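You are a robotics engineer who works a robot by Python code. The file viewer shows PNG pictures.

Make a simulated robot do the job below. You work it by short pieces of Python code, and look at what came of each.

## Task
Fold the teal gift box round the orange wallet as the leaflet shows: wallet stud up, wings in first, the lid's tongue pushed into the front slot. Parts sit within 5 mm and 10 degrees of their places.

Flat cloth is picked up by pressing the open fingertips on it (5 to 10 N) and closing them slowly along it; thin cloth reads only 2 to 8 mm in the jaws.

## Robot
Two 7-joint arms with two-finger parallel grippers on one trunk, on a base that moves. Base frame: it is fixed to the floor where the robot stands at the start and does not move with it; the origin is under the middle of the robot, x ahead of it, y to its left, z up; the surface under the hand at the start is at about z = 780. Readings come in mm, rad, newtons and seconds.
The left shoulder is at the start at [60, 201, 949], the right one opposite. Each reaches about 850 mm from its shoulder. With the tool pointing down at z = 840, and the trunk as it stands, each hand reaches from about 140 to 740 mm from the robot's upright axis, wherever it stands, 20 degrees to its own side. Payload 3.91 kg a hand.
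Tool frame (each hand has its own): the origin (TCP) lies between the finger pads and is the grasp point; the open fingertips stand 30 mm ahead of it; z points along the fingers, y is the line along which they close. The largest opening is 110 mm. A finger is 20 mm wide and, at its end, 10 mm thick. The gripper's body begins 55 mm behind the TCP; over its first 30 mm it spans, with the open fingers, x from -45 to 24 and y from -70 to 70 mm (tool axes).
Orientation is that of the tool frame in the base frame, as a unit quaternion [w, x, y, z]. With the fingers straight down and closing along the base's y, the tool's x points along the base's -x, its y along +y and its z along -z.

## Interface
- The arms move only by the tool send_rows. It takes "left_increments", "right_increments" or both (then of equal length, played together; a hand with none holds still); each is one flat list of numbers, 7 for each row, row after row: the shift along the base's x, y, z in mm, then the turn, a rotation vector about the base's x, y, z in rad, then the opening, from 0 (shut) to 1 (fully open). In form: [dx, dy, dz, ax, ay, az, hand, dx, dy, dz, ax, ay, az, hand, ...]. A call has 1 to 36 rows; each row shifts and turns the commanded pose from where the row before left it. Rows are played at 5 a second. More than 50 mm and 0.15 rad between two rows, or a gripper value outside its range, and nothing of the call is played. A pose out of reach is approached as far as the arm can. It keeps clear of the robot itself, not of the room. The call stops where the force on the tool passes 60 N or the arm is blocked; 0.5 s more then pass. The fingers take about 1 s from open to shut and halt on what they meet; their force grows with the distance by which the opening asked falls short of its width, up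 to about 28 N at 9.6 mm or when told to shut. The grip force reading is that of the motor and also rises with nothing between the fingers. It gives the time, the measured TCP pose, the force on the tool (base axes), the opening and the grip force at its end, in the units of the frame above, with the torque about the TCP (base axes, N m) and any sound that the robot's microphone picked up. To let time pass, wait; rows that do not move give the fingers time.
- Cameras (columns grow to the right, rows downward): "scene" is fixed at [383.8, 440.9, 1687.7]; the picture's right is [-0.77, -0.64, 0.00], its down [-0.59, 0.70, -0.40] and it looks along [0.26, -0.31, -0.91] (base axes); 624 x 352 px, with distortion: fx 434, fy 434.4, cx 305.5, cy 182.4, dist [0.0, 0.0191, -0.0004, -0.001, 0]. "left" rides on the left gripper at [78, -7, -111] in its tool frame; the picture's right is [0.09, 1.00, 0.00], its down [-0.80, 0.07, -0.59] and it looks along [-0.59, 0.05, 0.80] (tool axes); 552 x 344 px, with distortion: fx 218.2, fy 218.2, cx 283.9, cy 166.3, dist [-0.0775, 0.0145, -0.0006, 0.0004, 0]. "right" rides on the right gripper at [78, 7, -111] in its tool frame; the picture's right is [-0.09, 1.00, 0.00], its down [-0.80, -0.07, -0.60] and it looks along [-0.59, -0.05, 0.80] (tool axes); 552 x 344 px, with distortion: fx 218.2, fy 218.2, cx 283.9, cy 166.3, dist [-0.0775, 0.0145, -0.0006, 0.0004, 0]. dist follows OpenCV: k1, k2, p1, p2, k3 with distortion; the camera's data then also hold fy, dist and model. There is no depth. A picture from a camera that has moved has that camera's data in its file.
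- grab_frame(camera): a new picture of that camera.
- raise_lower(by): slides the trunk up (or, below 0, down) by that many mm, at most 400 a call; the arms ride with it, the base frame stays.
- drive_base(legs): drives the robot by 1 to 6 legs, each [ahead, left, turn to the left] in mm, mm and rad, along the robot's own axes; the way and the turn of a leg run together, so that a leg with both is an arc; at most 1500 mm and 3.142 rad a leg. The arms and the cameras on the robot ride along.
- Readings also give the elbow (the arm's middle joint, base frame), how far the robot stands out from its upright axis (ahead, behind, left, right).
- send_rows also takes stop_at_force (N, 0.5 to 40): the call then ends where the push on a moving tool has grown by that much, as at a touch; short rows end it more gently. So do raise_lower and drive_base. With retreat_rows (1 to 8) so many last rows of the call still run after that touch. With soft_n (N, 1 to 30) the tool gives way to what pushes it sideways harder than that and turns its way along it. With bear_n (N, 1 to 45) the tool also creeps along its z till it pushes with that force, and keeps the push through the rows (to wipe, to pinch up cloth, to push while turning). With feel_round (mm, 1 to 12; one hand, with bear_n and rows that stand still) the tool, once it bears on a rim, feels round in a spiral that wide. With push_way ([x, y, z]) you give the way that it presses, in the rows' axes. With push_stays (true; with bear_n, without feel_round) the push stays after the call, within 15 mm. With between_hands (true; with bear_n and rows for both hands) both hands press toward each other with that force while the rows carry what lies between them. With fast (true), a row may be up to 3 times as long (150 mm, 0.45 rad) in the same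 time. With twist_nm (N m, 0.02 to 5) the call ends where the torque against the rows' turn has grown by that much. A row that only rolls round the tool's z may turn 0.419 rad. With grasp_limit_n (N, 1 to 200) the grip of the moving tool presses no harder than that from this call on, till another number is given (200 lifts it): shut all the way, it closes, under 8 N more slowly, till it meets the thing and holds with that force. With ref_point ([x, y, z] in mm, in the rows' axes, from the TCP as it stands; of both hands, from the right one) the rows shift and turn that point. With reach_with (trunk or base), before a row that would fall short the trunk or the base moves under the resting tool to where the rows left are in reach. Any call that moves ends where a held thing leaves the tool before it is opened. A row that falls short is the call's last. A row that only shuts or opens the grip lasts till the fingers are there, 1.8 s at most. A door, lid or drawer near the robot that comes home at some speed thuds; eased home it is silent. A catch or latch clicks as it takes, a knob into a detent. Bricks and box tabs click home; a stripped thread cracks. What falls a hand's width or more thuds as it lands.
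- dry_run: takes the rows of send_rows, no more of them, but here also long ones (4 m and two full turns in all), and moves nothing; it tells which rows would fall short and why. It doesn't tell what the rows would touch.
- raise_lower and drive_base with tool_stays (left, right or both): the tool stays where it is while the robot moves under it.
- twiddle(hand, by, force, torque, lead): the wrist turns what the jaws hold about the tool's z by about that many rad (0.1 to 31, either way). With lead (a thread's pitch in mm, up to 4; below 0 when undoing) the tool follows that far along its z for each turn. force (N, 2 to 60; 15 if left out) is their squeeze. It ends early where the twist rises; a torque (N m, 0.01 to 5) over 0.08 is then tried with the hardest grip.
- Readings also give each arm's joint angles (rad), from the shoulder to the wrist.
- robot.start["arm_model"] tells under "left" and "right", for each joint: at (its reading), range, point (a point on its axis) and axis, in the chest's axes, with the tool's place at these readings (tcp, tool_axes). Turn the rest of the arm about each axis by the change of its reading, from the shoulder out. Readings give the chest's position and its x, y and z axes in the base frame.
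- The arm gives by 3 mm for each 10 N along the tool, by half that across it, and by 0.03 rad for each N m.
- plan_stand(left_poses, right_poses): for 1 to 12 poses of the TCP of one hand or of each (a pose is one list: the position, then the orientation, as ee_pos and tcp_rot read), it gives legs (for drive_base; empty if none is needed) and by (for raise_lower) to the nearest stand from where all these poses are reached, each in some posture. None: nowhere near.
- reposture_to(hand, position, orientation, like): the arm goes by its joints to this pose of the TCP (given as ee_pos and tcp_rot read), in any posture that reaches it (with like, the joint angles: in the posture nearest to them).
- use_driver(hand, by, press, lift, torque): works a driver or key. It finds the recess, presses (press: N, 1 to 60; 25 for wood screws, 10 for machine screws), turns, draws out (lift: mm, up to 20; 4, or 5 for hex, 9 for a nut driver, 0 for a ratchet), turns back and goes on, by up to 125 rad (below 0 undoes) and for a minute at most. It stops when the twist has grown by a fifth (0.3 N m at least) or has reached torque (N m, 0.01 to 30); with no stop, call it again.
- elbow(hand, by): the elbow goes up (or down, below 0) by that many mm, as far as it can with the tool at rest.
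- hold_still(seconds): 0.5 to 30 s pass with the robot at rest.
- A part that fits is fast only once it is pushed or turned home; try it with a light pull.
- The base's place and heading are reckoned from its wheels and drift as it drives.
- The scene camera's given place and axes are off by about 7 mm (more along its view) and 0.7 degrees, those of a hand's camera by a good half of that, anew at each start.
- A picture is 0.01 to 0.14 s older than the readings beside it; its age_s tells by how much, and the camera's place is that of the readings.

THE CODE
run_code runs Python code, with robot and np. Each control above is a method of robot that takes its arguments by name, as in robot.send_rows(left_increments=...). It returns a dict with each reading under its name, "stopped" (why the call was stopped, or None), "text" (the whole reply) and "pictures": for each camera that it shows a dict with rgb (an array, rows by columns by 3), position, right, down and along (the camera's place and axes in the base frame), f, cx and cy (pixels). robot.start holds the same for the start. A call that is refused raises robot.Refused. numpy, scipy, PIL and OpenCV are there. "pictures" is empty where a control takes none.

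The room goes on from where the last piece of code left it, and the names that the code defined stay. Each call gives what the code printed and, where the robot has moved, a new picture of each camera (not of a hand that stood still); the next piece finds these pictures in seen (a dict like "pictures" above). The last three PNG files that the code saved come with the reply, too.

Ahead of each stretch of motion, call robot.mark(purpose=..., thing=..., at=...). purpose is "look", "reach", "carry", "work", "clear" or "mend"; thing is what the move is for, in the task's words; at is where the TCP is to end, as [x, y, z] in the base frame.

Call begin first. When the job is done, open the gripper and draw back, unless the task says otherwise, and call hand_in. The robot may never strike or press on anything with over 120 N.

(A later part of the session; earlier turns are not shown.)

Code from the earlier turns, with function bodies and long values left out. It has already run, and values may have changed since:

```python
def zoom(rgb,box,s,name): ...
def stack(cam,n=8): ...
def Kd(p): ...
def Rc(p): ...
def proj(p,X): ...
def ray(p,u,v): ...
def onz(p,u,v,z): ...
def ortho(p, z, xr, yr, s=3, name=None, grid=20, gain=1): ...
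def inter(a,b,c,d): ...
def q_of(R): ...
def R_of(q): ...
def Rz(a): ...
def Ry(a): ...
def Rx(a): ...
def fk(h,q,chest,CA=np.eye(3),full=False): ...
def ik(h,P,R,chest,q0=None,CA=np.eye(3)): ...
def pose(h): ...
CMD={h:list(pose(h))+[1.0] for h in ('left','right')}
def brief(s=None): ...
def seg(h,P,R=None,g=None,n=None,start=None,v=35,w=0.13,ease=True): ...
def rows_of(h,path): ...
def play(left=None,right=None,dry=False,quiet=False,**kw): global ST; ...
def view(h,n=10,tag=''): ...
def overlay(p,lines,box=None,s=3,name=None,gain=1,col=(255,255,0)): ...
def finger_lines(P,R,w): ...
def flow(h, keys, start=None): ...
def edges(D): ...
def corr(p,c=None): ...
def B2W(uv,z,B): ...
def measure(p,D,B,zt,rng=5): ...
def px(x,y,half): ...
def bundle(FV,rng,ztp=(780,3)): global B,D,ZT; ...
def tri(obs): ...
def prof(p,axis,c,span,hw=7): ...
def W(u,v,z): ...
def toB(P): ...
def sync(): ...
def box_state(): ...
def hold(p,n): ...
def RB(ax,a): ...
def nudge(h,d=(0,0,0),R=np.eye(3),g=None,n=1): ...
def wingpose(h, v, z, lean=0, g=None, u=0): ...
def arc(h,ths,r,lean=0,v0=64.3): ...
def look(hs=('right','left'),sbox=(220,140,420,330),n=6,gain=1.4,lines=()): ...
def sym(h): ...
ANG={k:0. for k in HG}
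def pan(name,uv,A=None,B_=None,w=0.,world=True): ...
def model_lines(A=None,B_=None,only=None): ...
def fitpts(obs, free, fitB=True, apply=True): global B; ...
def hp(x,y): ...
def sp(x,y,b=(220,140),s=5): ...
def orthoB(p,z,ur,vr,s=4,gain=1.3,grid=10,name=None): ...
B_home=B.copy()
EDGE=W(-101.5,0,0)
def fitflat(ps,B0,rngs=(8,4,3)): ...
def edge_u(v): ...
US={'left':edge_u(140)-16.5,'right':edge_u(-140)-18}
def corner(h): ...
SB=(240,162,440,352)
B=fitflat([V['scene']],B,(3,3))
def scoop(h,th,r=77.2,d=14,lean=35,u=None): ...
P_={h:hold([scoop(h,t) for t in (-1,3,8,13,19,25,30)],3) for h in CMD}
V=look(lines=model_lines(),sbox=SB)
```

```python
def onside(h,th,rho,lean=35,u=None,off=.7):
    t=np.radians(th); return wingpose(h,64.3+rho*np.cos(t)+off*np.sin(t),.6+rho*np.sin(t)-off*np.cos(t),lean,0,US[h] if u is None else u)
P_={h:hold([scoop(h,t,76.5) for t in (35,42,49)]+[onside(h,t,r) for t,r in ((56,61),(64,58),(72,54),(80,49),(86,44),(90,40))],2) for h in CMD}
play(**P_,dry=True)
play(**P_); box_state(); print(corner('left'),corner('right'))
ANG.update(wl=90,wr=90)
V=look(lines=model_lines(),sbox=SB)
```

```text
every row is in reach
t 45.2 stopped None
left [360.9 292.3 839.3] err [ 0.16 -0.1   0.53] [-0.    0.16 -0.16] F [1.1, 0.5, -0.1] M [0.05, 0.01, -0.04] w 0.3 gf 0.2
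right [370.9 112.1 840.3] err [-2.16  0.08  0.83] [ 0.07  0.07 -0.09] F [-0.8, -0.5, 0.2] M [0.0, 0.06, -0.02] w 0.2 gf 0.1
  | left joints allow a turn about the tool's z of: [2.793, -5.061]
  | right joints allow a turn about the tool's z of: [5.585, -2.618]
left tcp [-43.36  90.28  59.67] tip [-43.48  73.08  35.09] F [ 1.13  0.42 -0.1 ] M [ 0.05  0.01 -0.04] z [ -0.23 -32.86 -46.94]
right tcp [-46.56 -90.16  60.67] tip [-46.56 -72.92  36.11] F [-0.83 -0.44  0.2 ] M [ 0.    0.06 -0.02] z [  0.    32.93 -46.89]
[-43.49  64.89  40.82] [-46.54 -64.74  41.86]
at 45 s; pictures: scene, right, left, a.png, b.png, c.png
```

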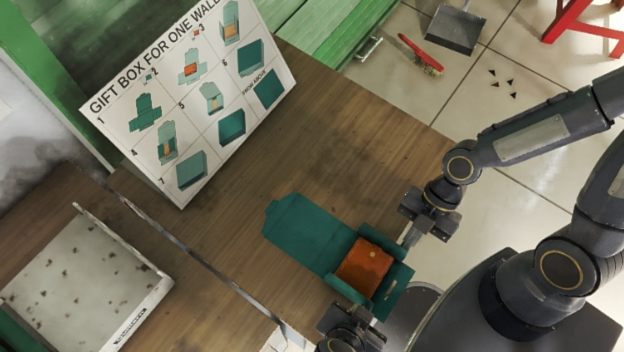

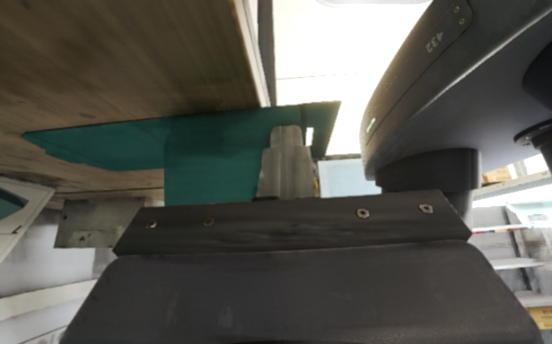

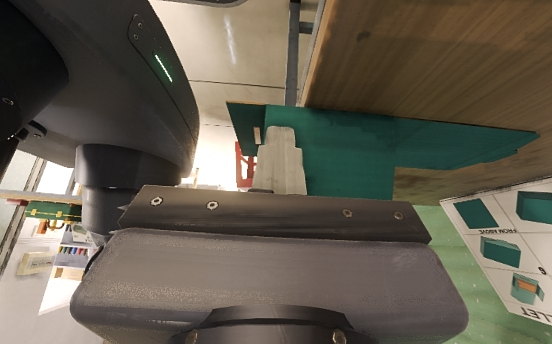

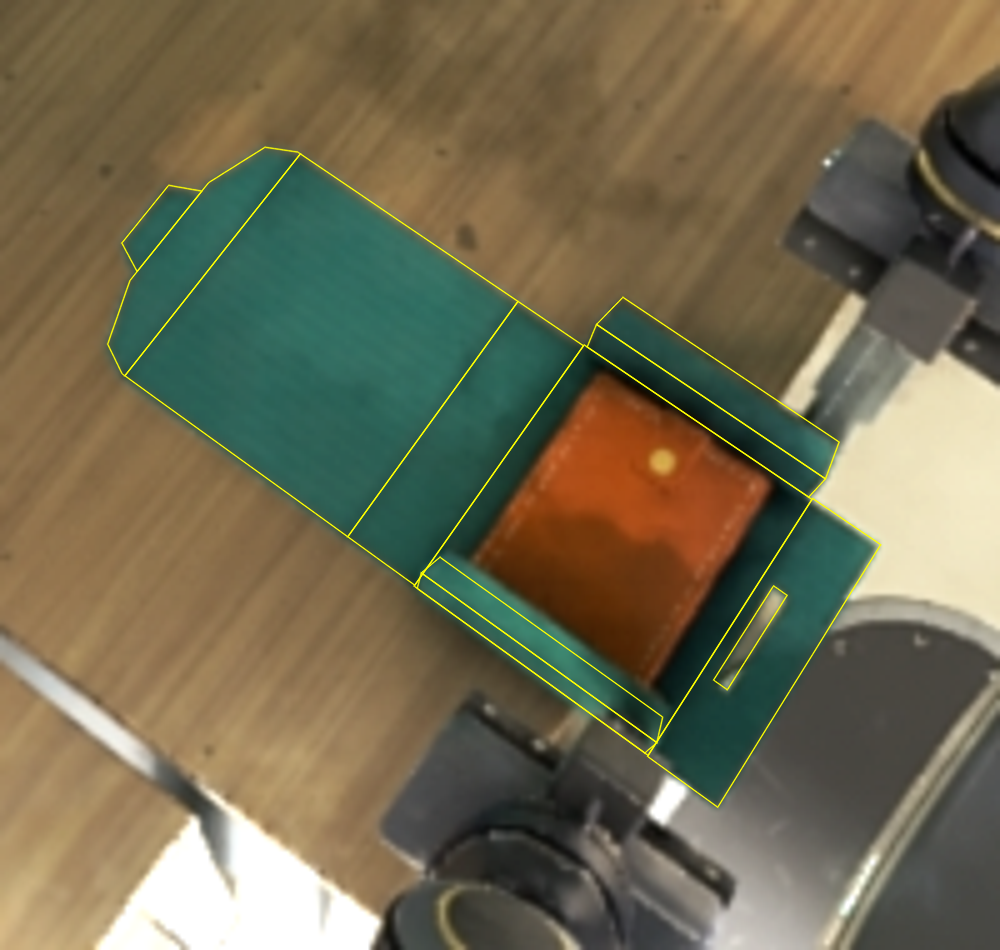

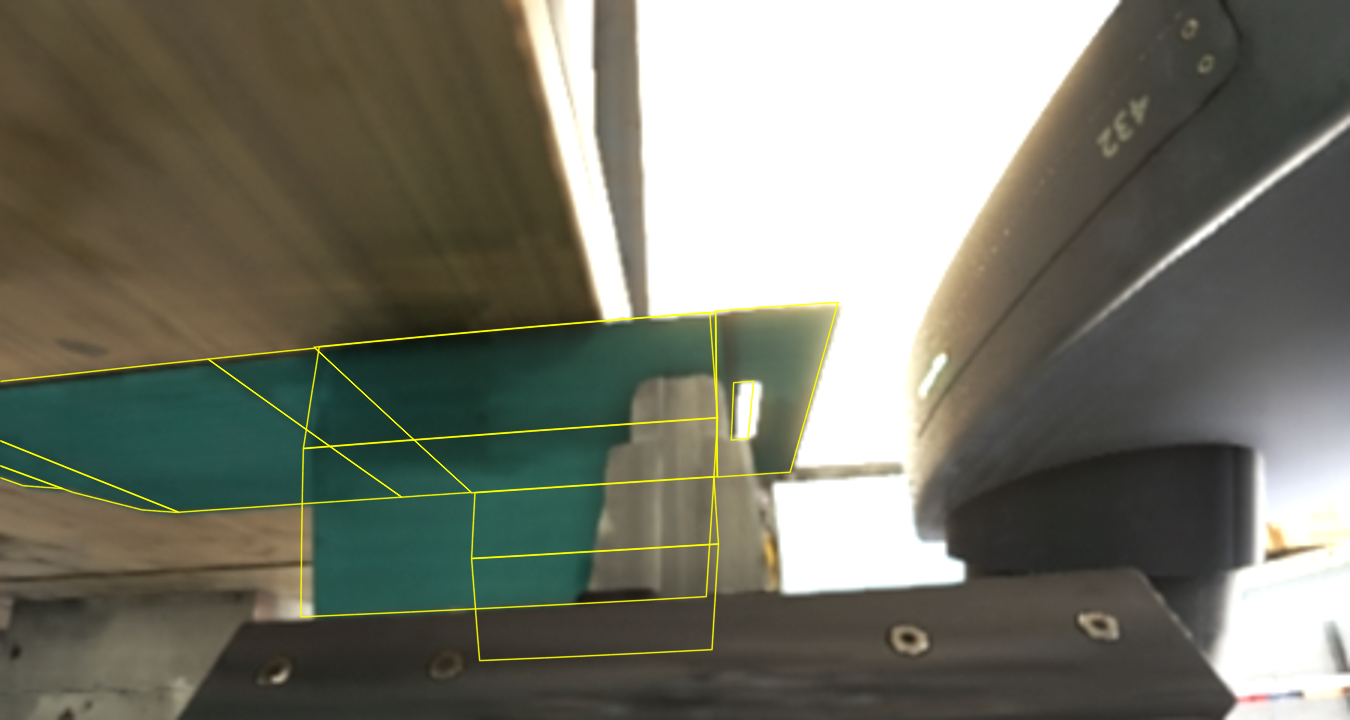

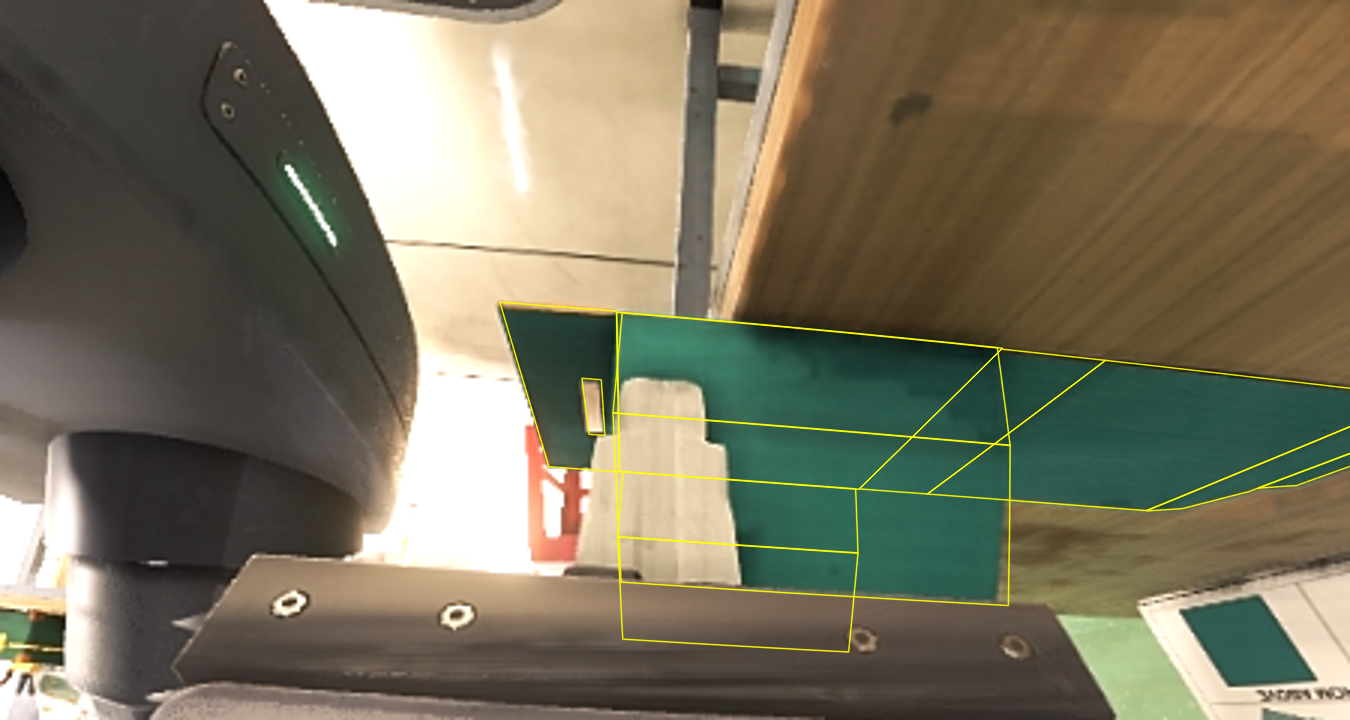

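```python
P_={h:flow(h,[(3,*onside(h,63,42,u=US[h]+4)),(7,*onside(h,62,42,u=0))]) for h in CMD}
play(**P_); print(corner('left'),corner('right'))
ANG.update(wl=75,wr=75)
V=look(lines=model_lines(only=('base','wl','wr','gl','gr')),sbox=SB)
```

```text
t 47.1 stopped None
left [402.3 314.3 835.3] err [-0.4  -0.87 -0.23] [-0.01  0.32 -0.21] F [-0.5, -0.4, -0.2] M [0.03, -0.02, 0.03] w 0.3 gf 0.4
right [418.3  95.7 837.2] err [-0.48  0.01  0.97] [ 0.07  0.07 -0.09] F [-0.5, -0.3, -0.3] M [0.0, -0.02, 0.01] w 0.2 gf 0.0
  | left joints allow a turn about the tool's z of: [2.618, -5.585]
  | right joints allow a turn about the tool's z of: [5.585, -2.443]
[-0.66 83.81 36.82] [ -0.46 -84.56  38.76]
at 47 s; pictures: scene, right, left, a.png, b.png, c.png
```

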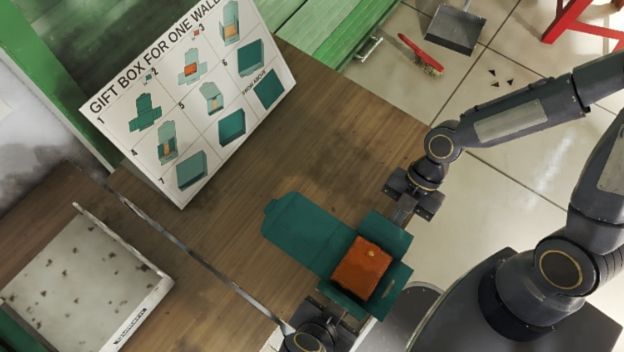

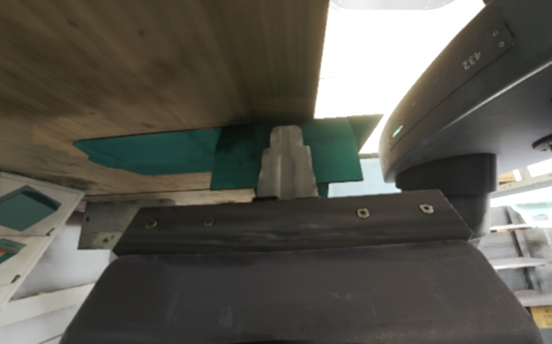

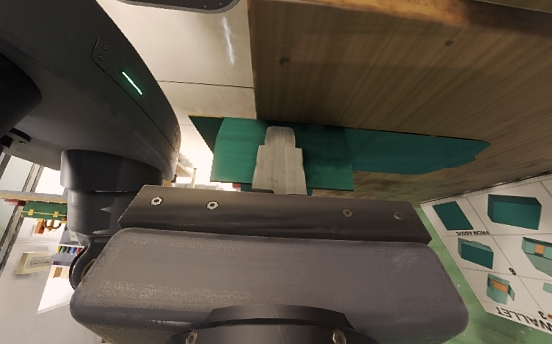

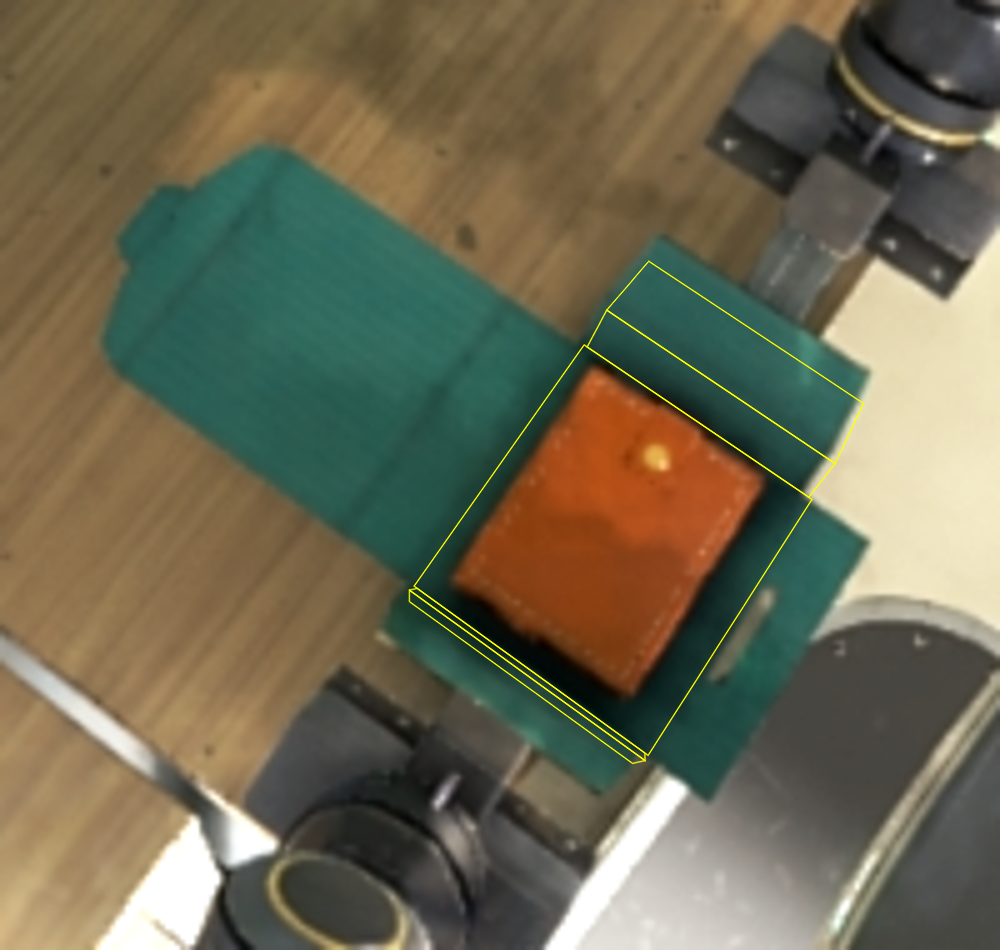

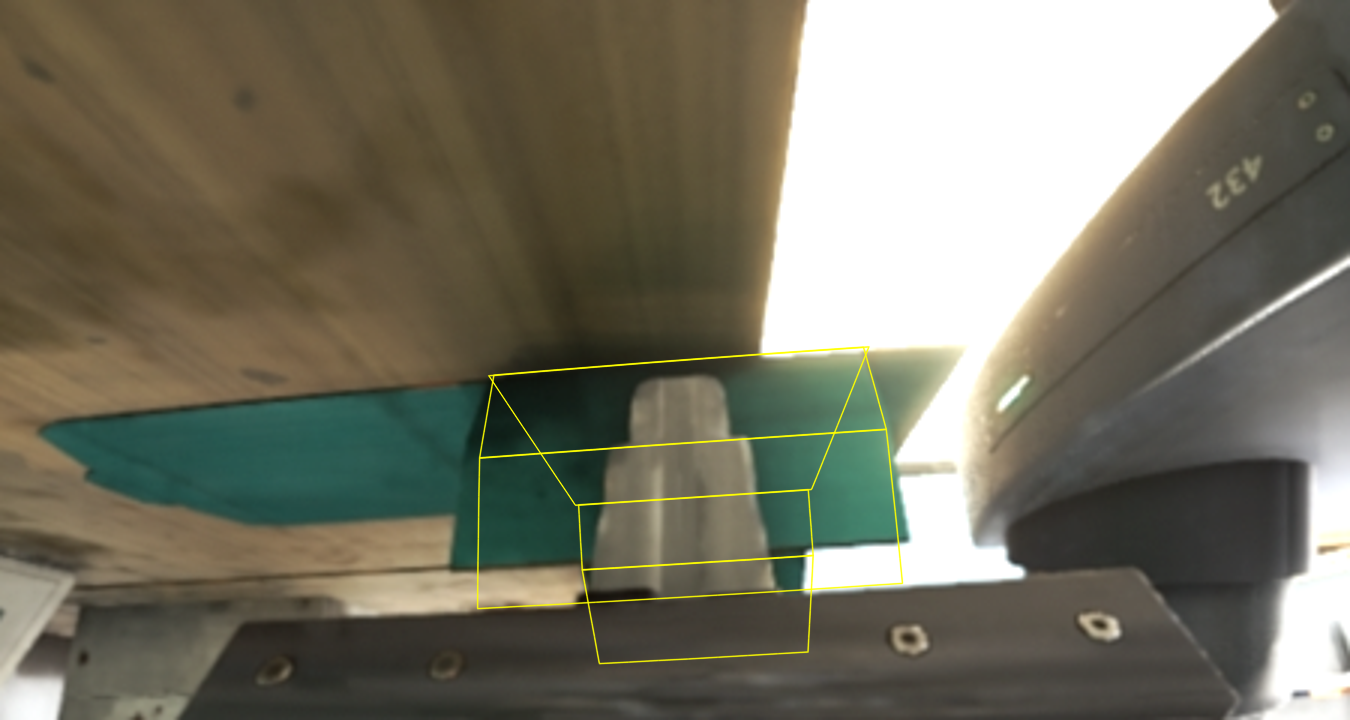

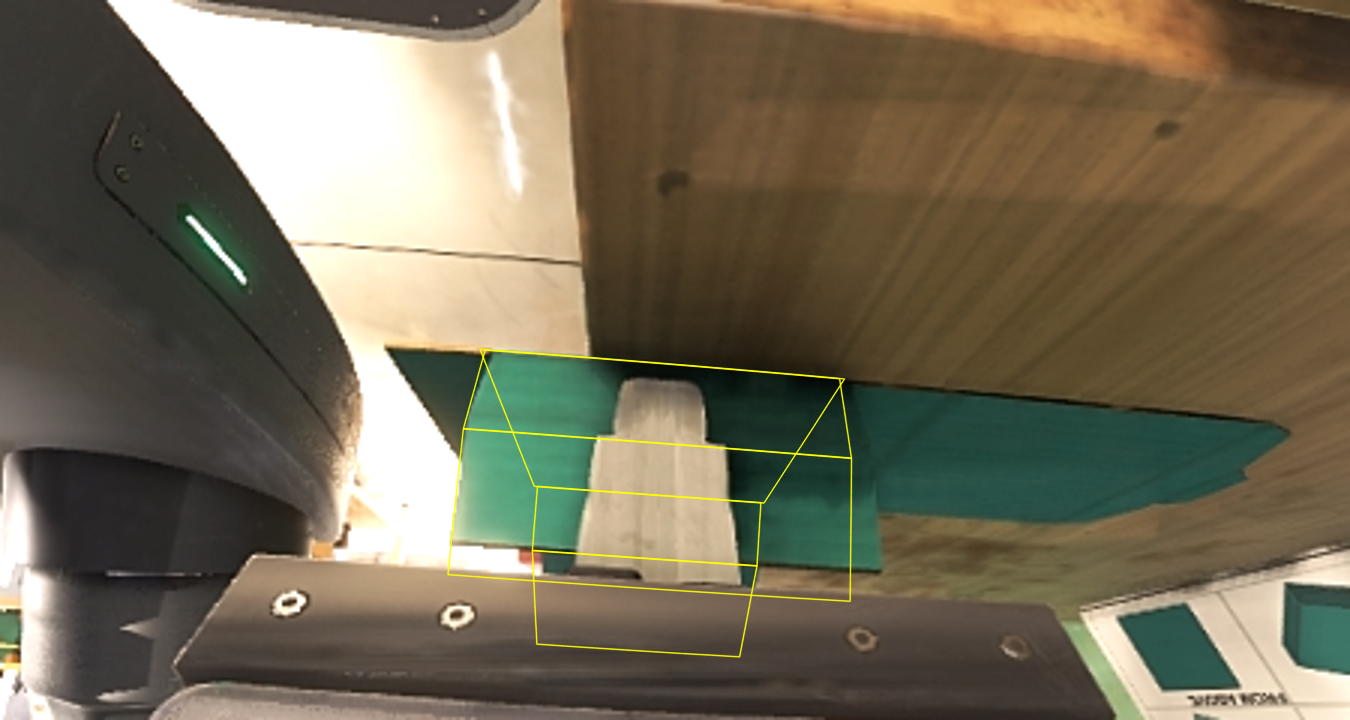

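```python
def sp(x,y,s=5): return (SB[0]+(x+.5)/s-.5,SB[1]+(y+.5)/s-.5)
r,l,s=V['right'],V['left'],V['scene']
fitpts([(r,'gr',(50.2,-141.7),hp(451,568)),(r,'gr',(-50.2,-141.7),hp(909,541)),(r,'fr',(-90.7,-64.8),hp(966,346)),
(l,'gl',(50.2,141.7),hp(882,572)),(l,'gl',(-50.2,141.7),hp(453,544)),(l,'fr',(-90.7,64.8),hp(384,347)),
(s,'gr',(50.2,-141.7),sp(661,234)),(s,'gr',(-50.2,-141.7),sp(871,372)),(s,'fr',(-90.7,-64.8),sp(871,539)),(s,'fr',(-90.7,64.8),sp(710,802)),(s,'gl',(-50.2,141.7),sp(598,793)),(s,'gl',(50.2,141.7),sp(380,632)),(s,'flap',(224.3,57),sp(102,343)),(s,'flap',(224.3,-57),sp(258,144))],['wl','wr'])
```

```text
B [413.5  206.62   3.73] {'wl': np.float64(64.8), 'wr': np.float64(62.3)} res [-2.   0.4 -0.9  0.2  1.3 -1.3  0.2  0.1 -0.9 -0.6 -0.6 -2.8  0.2  0.1  0.5  0.7  0.5  1.1 -0.4  0.6  0.6 -0.4  0.  -1.   0.1 -1.   0.7 -0.3]
at 47 s; pictures: none, as the robot has not moved
```

```python
def onwing(h,al,ph,s,lean,u=0):
    a,b,l=np.radians([al,al+ph,lean])
    K=np.array([64.3+31.7*np.cos(a),.6+31.7*np.sin(a)]); d=np.array([np.cos(b),np.sin(b)]); n=np.array([np.sin(b),-np.cos(b)])
    e=20*np.array([np.cos(l),-np.sin(l)]); C=K+s*d+n*(.7+max(0,-e@n))
    return wingpose(h,C[0],C[1],lean,0,u)
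seqA=[(66,2,14,35),(73,5,20,34),(81,8,26,32),(90,11,32,30),(99,14,35,28),(107,17,36,26),(113,21,35,25)]
seqB=[(115,29,34,25),(115,39,33,25),(114,50,32,25),(111,62,32,25),(106,74,33,25),(99,87,34,25),(92,98,35,25),(86,107,36,25),(81,114,36,25)]
for q in seqA+seqB:
    P,R,_=wingpose('left',0,0) if 0 else onwing('left',*q); print(q,toB(P+R@[-10,0,30]),toB(P+R@[10,0,30]))
play(**{h:[onwing(h,*q) for q in seqA+seqB] for h in CMD},dry=True)
```

```text
(66, 2, 14, 35) [-0.   83.09 41.98] [ 0.   99.47 30.51]
(73, 5, 20, 34) [-0.   78.41 50.03] [-0.   94.99 38.85]
(81, 8, 26, 32) [ 0.   70.41 57.59] [ 0.   87.37 47.  ]
(90, 11, 32, 30) [ 0.   58.88 63.55] [-0.   76.2  53.55]
(99, 14, 35, 28) [ 0.   46.31 64.1 ] [ 0.   63.97 54.71]
(107, 17, 36, 26) [ 0.   35.48 60.85] [-0.   53.46 52.08]
(113, 21, 35, 25) [-0.   28.1  55.14] [-0.   46.23 46.69]
(115, 29, 34, 25) [ 0.   23.81 49.58] [-0.   41.93 41.13]
(115, 39, 33, 25) [ 0.   21.55 44.13] [-0.   39.68 35.67]
(114, 50, 32, 25) [ 0.   21.7  41.76] [-0.   39.83 33.31]
(111, 62, 32, 25) [ 0.   22.02 40.62] [-0.   40.14 32.17]
(106, 74, 33, 25) [-0.   22.56 39.92] [-0.   40.69 31.47]
(99, 87, 34, 25) [-0.   24.38 39.  ] [-0.   42.5  30.54]
(92, 98, 35, 25) [ 0.   26.61 37.89] [-0.   44.74 29.44]
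(86, 107, 36, 25) [ 0.   28.51 36.5 ] [-0.   46.63 28.05]
(81, 114, 36, 25) [ 0.   30.98 35.39] [-0.   49.1  26.93]
every row is in reach
at 47 s; pictures: scene
```

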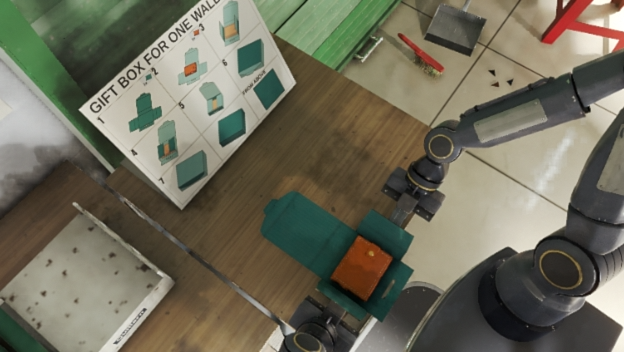

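```python
play(**{h:[onwing(h,*q) for q in seqA+seqB[:3]] for h in CMD}); print(corner('left'),corner('right'))
ANG.update(wl=114,wr=114,gl=50,gr=50)
V=look(lines=model_lines(only=('fr','wl','wr','gl','gr')),sbox=SB)
```

```text
t 49.5 stopped None
left [409.3 248.8 844.9] err [-1.37 -1.17  0.54] [-0.08 -0.22  0.14] F [0.2, -0.8, 3.0] M [-0.05, -0.03, 0.01] w 0.3 gf 0.2
right [416.6 164.5 846.5] err [0.27 1.23 1.44] [ 0.26 -0.07 -0.01] F [0.0, 1.2, 3.5] M [0.02, 0.04, 0.02] w 0.2 gf 0.1
  | left joints allow a turn about the tool's z of: [2.793, -5.236]
  | right joints allow a turn about the tool's z of: [5.236, -2.793]
[-1.31 20.59 42.34] [  0.39 -20.39  44.  ]
at 50 s; pictures: scene, right, left, a.png, b.png, c.png
```

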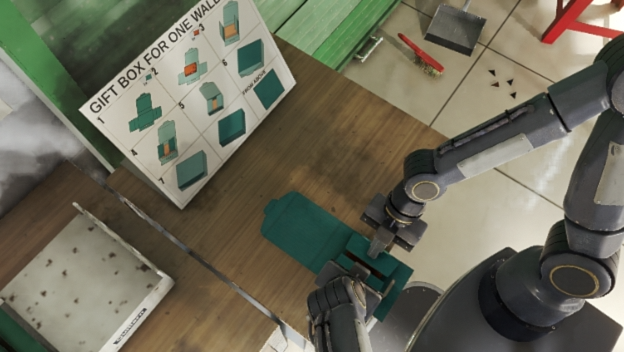

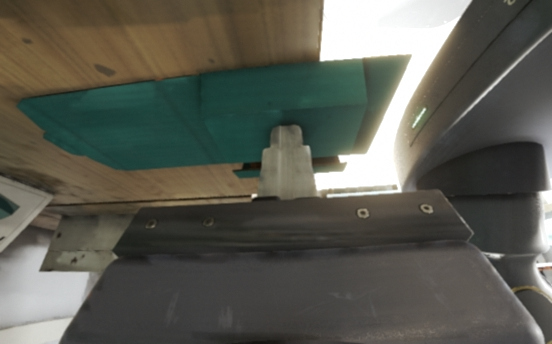

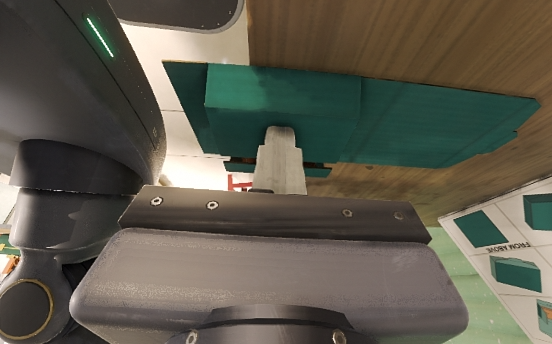

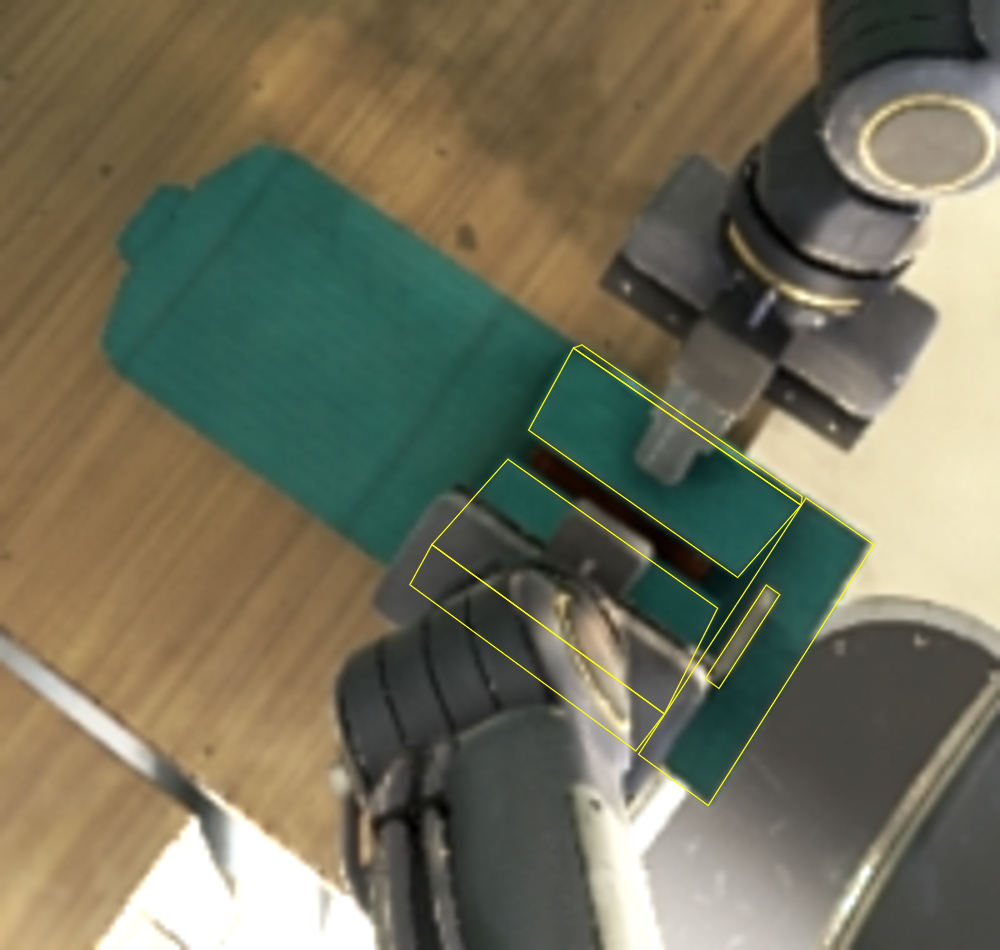

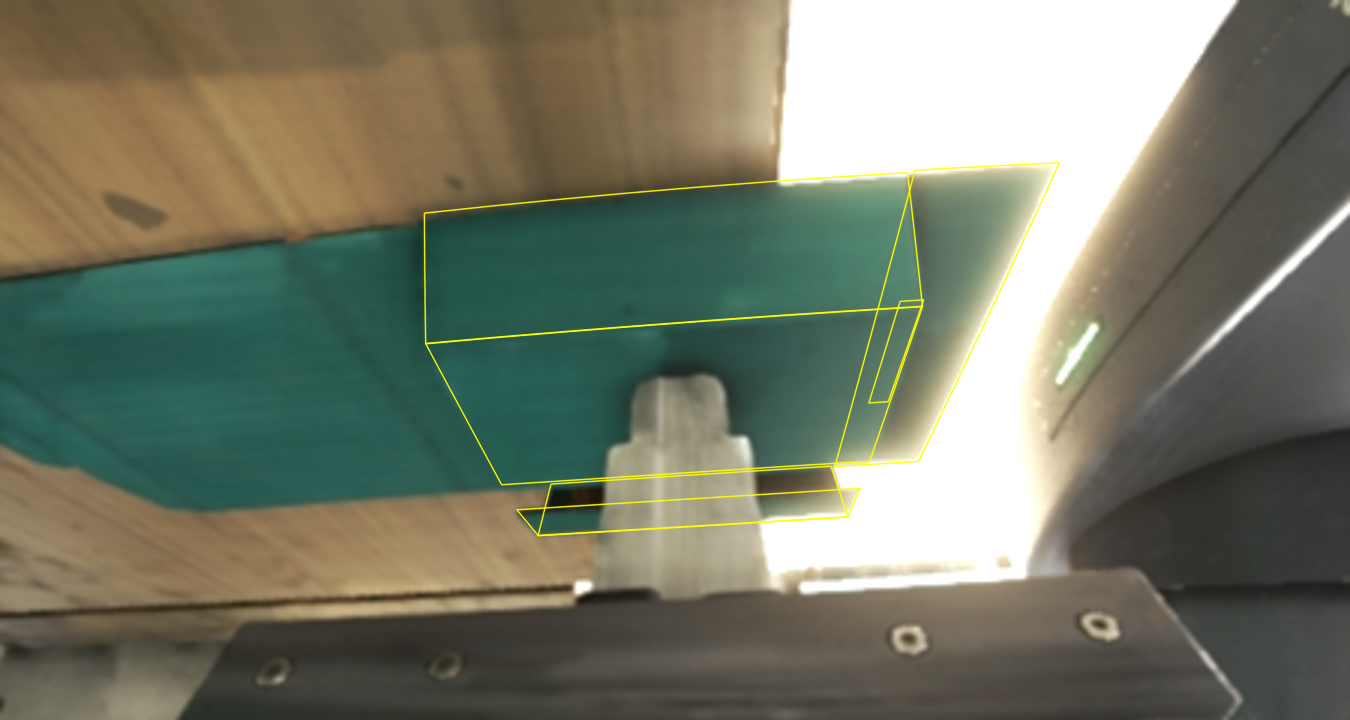

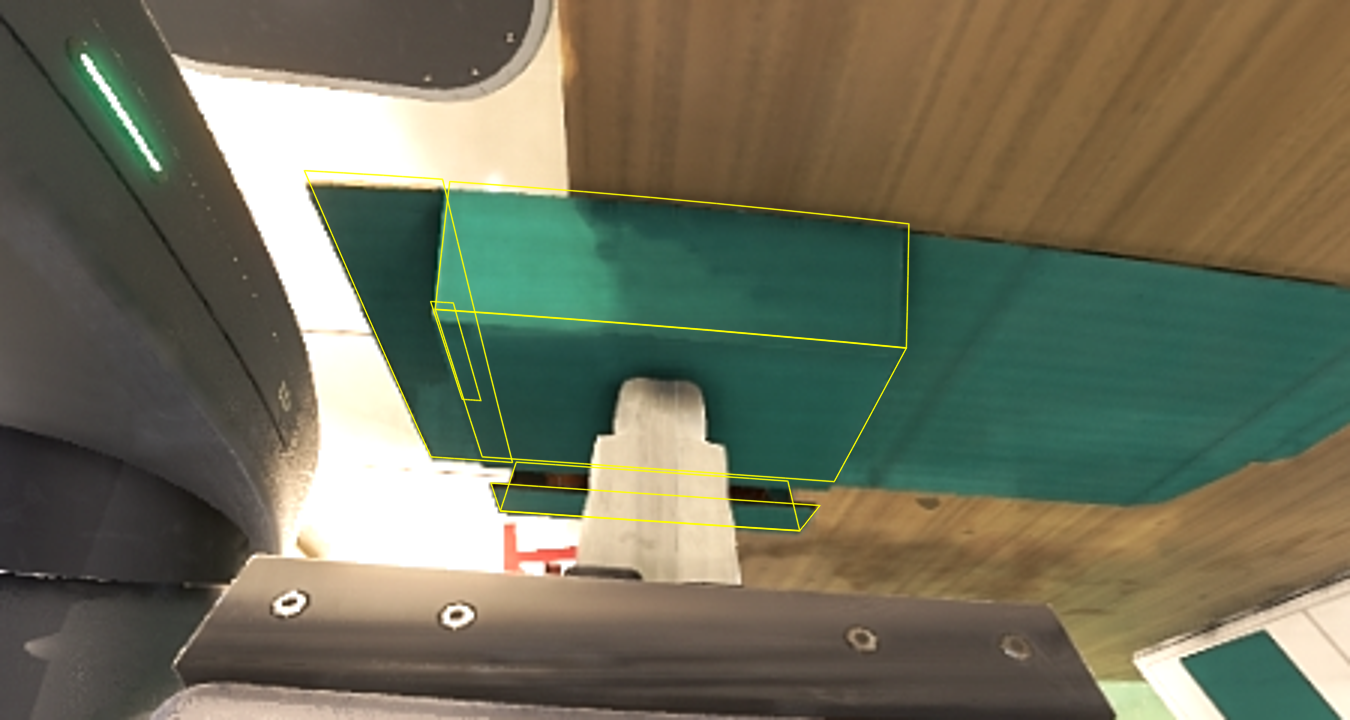

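```python
play(**{h:hold([onwing(h,*q) for q in seqB[3:]],4) for h in CMD},stop_at_force=10); print(corner('left'),corner('right'))
ANG.update(wl=81,wr=81,gl=114,gr=114)
V=look(lines=model_lines(only=('fr','wl','wr','gl','gr')),sbox=SB)
```

```text
t 51.7 stopped None
left [410.5 258.6 841.6] err [ 0.43 -0.63  3.62] [-0.33 -0.14  0.2 ] F [-0.2, -3.8, 8.4] M [-0.12, 0.02, 0.01] w 0.3 gf 0.4
right [416.3 154.3 843.2] err [-0.63  0.29  4.52] [ 0.5  -0.14 -0.03] F [1.1, 2.8, 9.2] M [0.13, -0.04, -0.03] w 0.2 gf 0.1
  | left joints allow a turn about the tool's z of: [2.793, -5.236]
  | right joints allow a turn about the tool's z of: [5.236, -2.793]
[ 0.51 30.19 39.13] [ -0.53 -30.45  40.79]
at 52 s; pictures: scene, right, left, a.png, b.png, c.png
```

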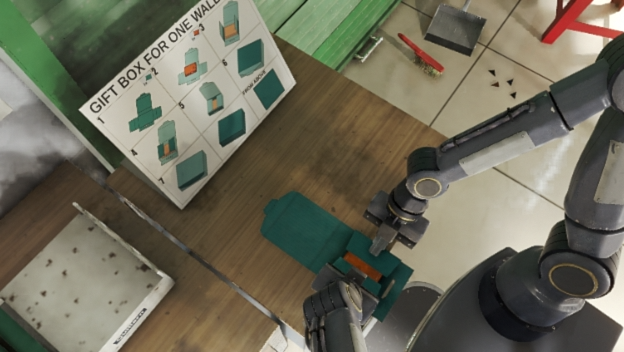

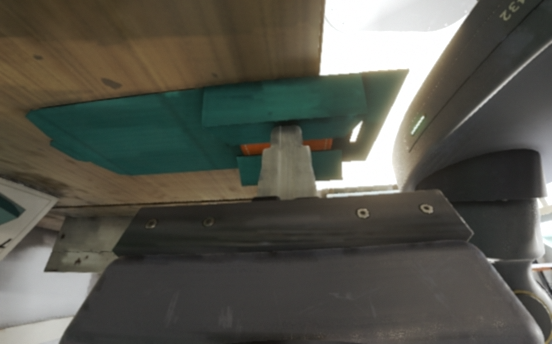

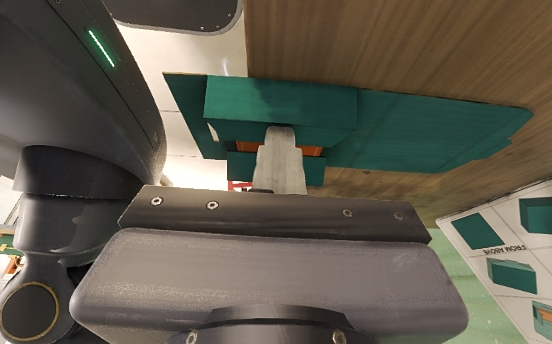

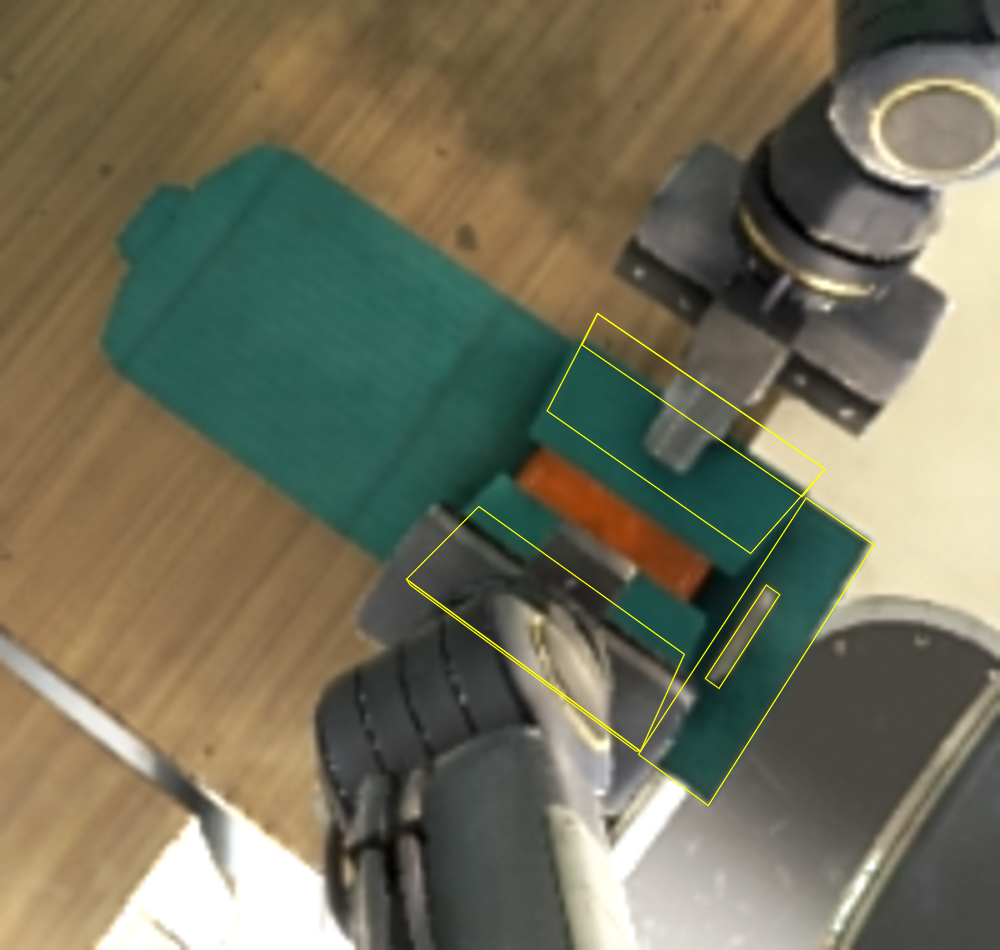

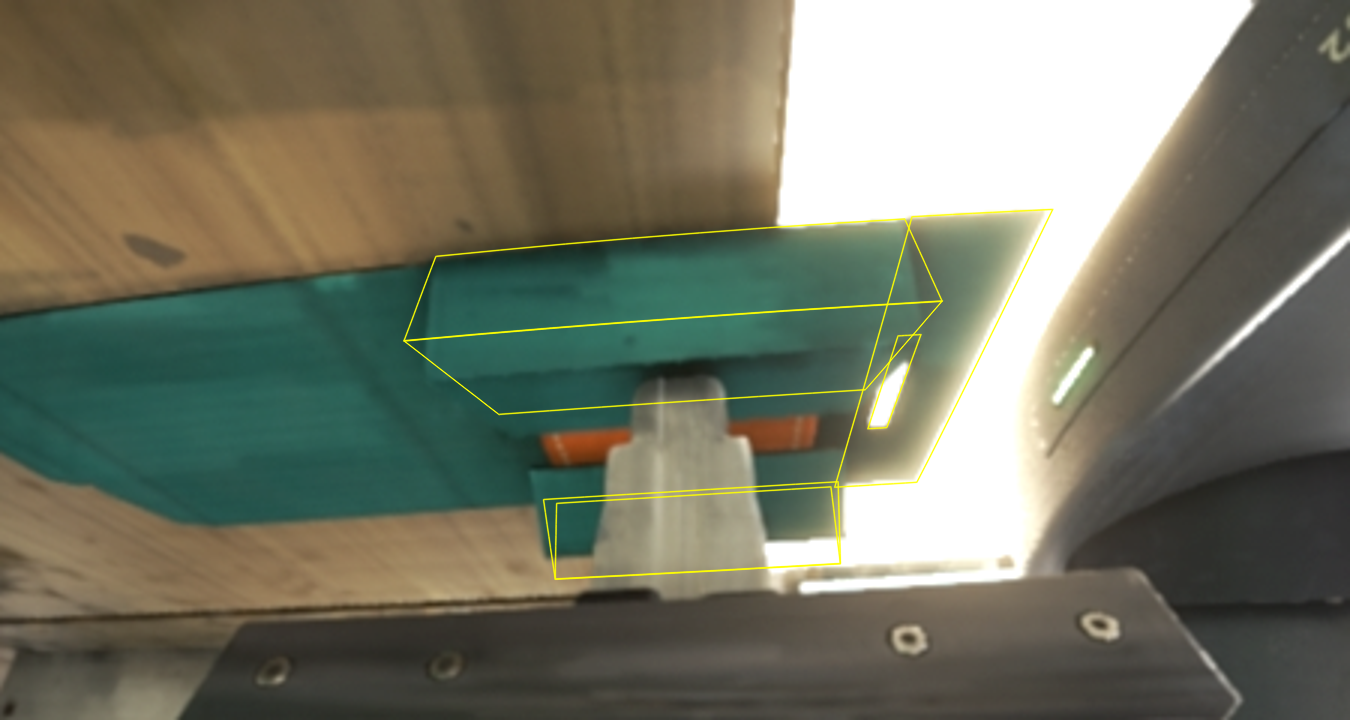

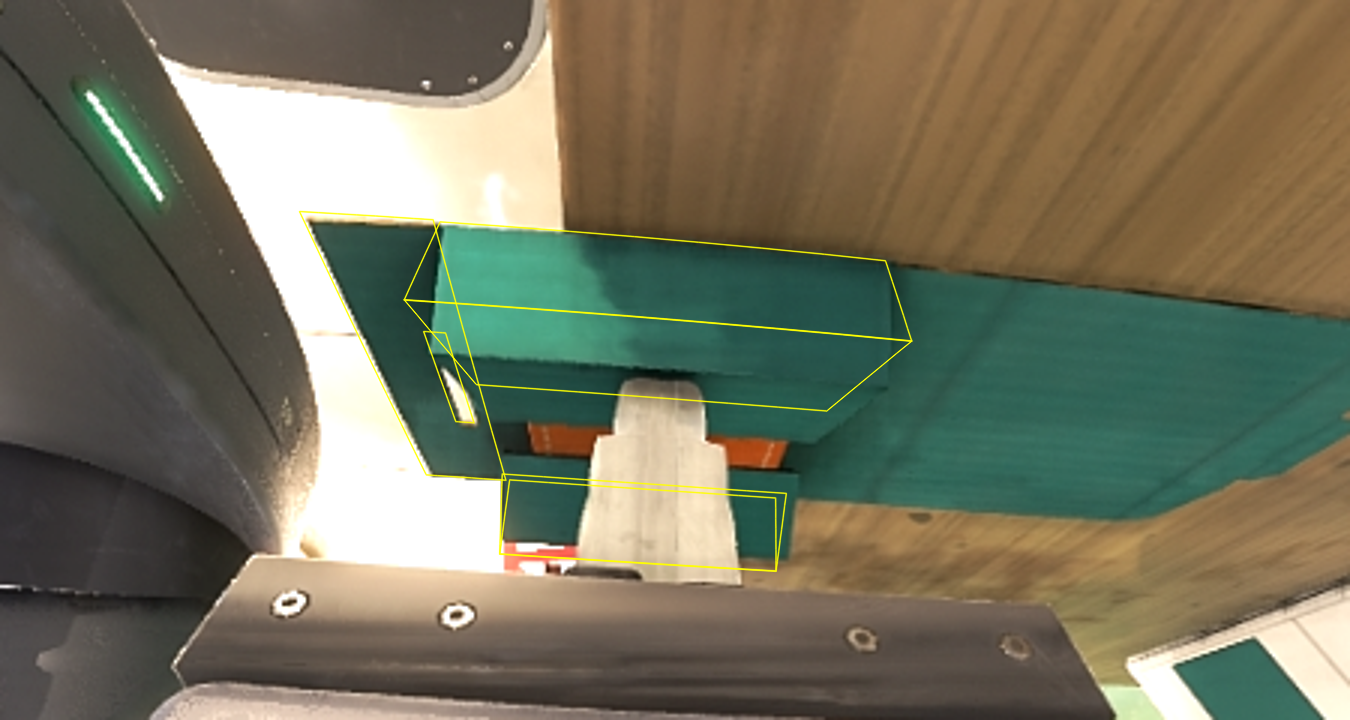

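```python
r,l,s=V['right'],V['left'],V['scene']
fitpts([(r,'wr',(55.9,-96),hp(425,379)),(r,'wr',(-55.9,-96),hp(921,343)),(r,'gl',(50.2,141.7),hp(531,471)),(r,'gl',(55.9,96),hp(546,558)),(r,'gl',(-55.9,96),hp(844,538)),(r,'fr',(-90.7,-64.8),hp(1050,209)),
(l,'wl',(55.9,96),hp(891,386)),(l,'wl',(-55.9,96),hp(431,353)),(l,'gl',(50.2,141.7),hp(817,442)),(l,'gr',(50.2,-141.7),hp(799,474)),(l,'gr',(55.9,-96),hp(789,561)),(l,'gr',(-50.2,-141.7),hp(503,451)),(l,'fr',(-90.7,64.8),hp(306,220)),
(s,'gr',(50.2,-141.7),sp(529,436)),(s,'gl',(50.2,141.7),sp(504,474)),(s,'gl',(-50.2,141.7),sp(708,618)),(s,'fr',(-90.7,-64.8),sp(871,542)),(s,'fr',(-90.7,64.8),sp(710,802)),(s,'flap',(224.3,57),sp(102,343)),(s,'flap',(224.3,-57),sp(258,144))],['wl','wr','gl','gr'])
```

```text
B [414.68 205.87   4.04] {'wl': np.float64(111.8), 'wr': np.float64(106.3), 'gl': np.float64(81.9), 'gr': np.float64(88.8)} res [-0.7 -0.6 -0.9 -0.9 -1.5  0.  -1.3 -0.2  0.1  0.6 -0.6 -1.5 -1.7 -1.3 -0.6 -1.6 -1.2 -0.3 -0.2 -0.6 -0.8 -1.6 -0.9  0.4 -0.6 -1.4 -0.5 -0.3 -0.8 -0.5 -0.5
 -0.4  0.2 -0.5 -0.4 -0.2 -0.3 -1.1  0.1 -0.5]
at 52 s; pictures: none, as the robot has not moved
```

```python
robot.mark(purpose="clear",thing="wings of the gift box",at=list(wingpose('right',55,82,25,0,0)[0]))
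P_={h:flow(h,[(3,*wingpose(h,32,52,25,0,0)),(7,*wingpose(h,58,80,25,0,0))]) for h in CMD}
play(**P_); print(corner('left'),corner('right'))
ANG.update(wl=80,wr=80,gl=55,gr=55)
V=look(lines=model_lines(only=('fr','wl','wr','gl','gr')),sbox=SB)
```

```text
t 53.5 stopped None
left [409.7 286.3 882.9] err [0.64 0.89 0.6 ] [ 0.   -0.14 -0.19] F [-0.5, 0.6, -0.5] M [0.0, 0.0, -0.02] w 0.3 gf 0.3
right [420.5 127.2 884. ] err [0.2  0.87 1.  ] [0.24 0.   0.1 ] F [-0.4, 0.1, -0.8] M [0.01, 0.01, -0.01] w 0.2 gf 0.0
  | left joints allow a turn about the tool's z of: [2.793, -4.538]
  | right joints allow a turn about the tool's z of: [5.411, -2.793]
[ 0.69 58.84 80.31] [  0.23 -57.05  81.49]
at 54 s; pictures: scene, right, left, a.png, b.png, c.png
```

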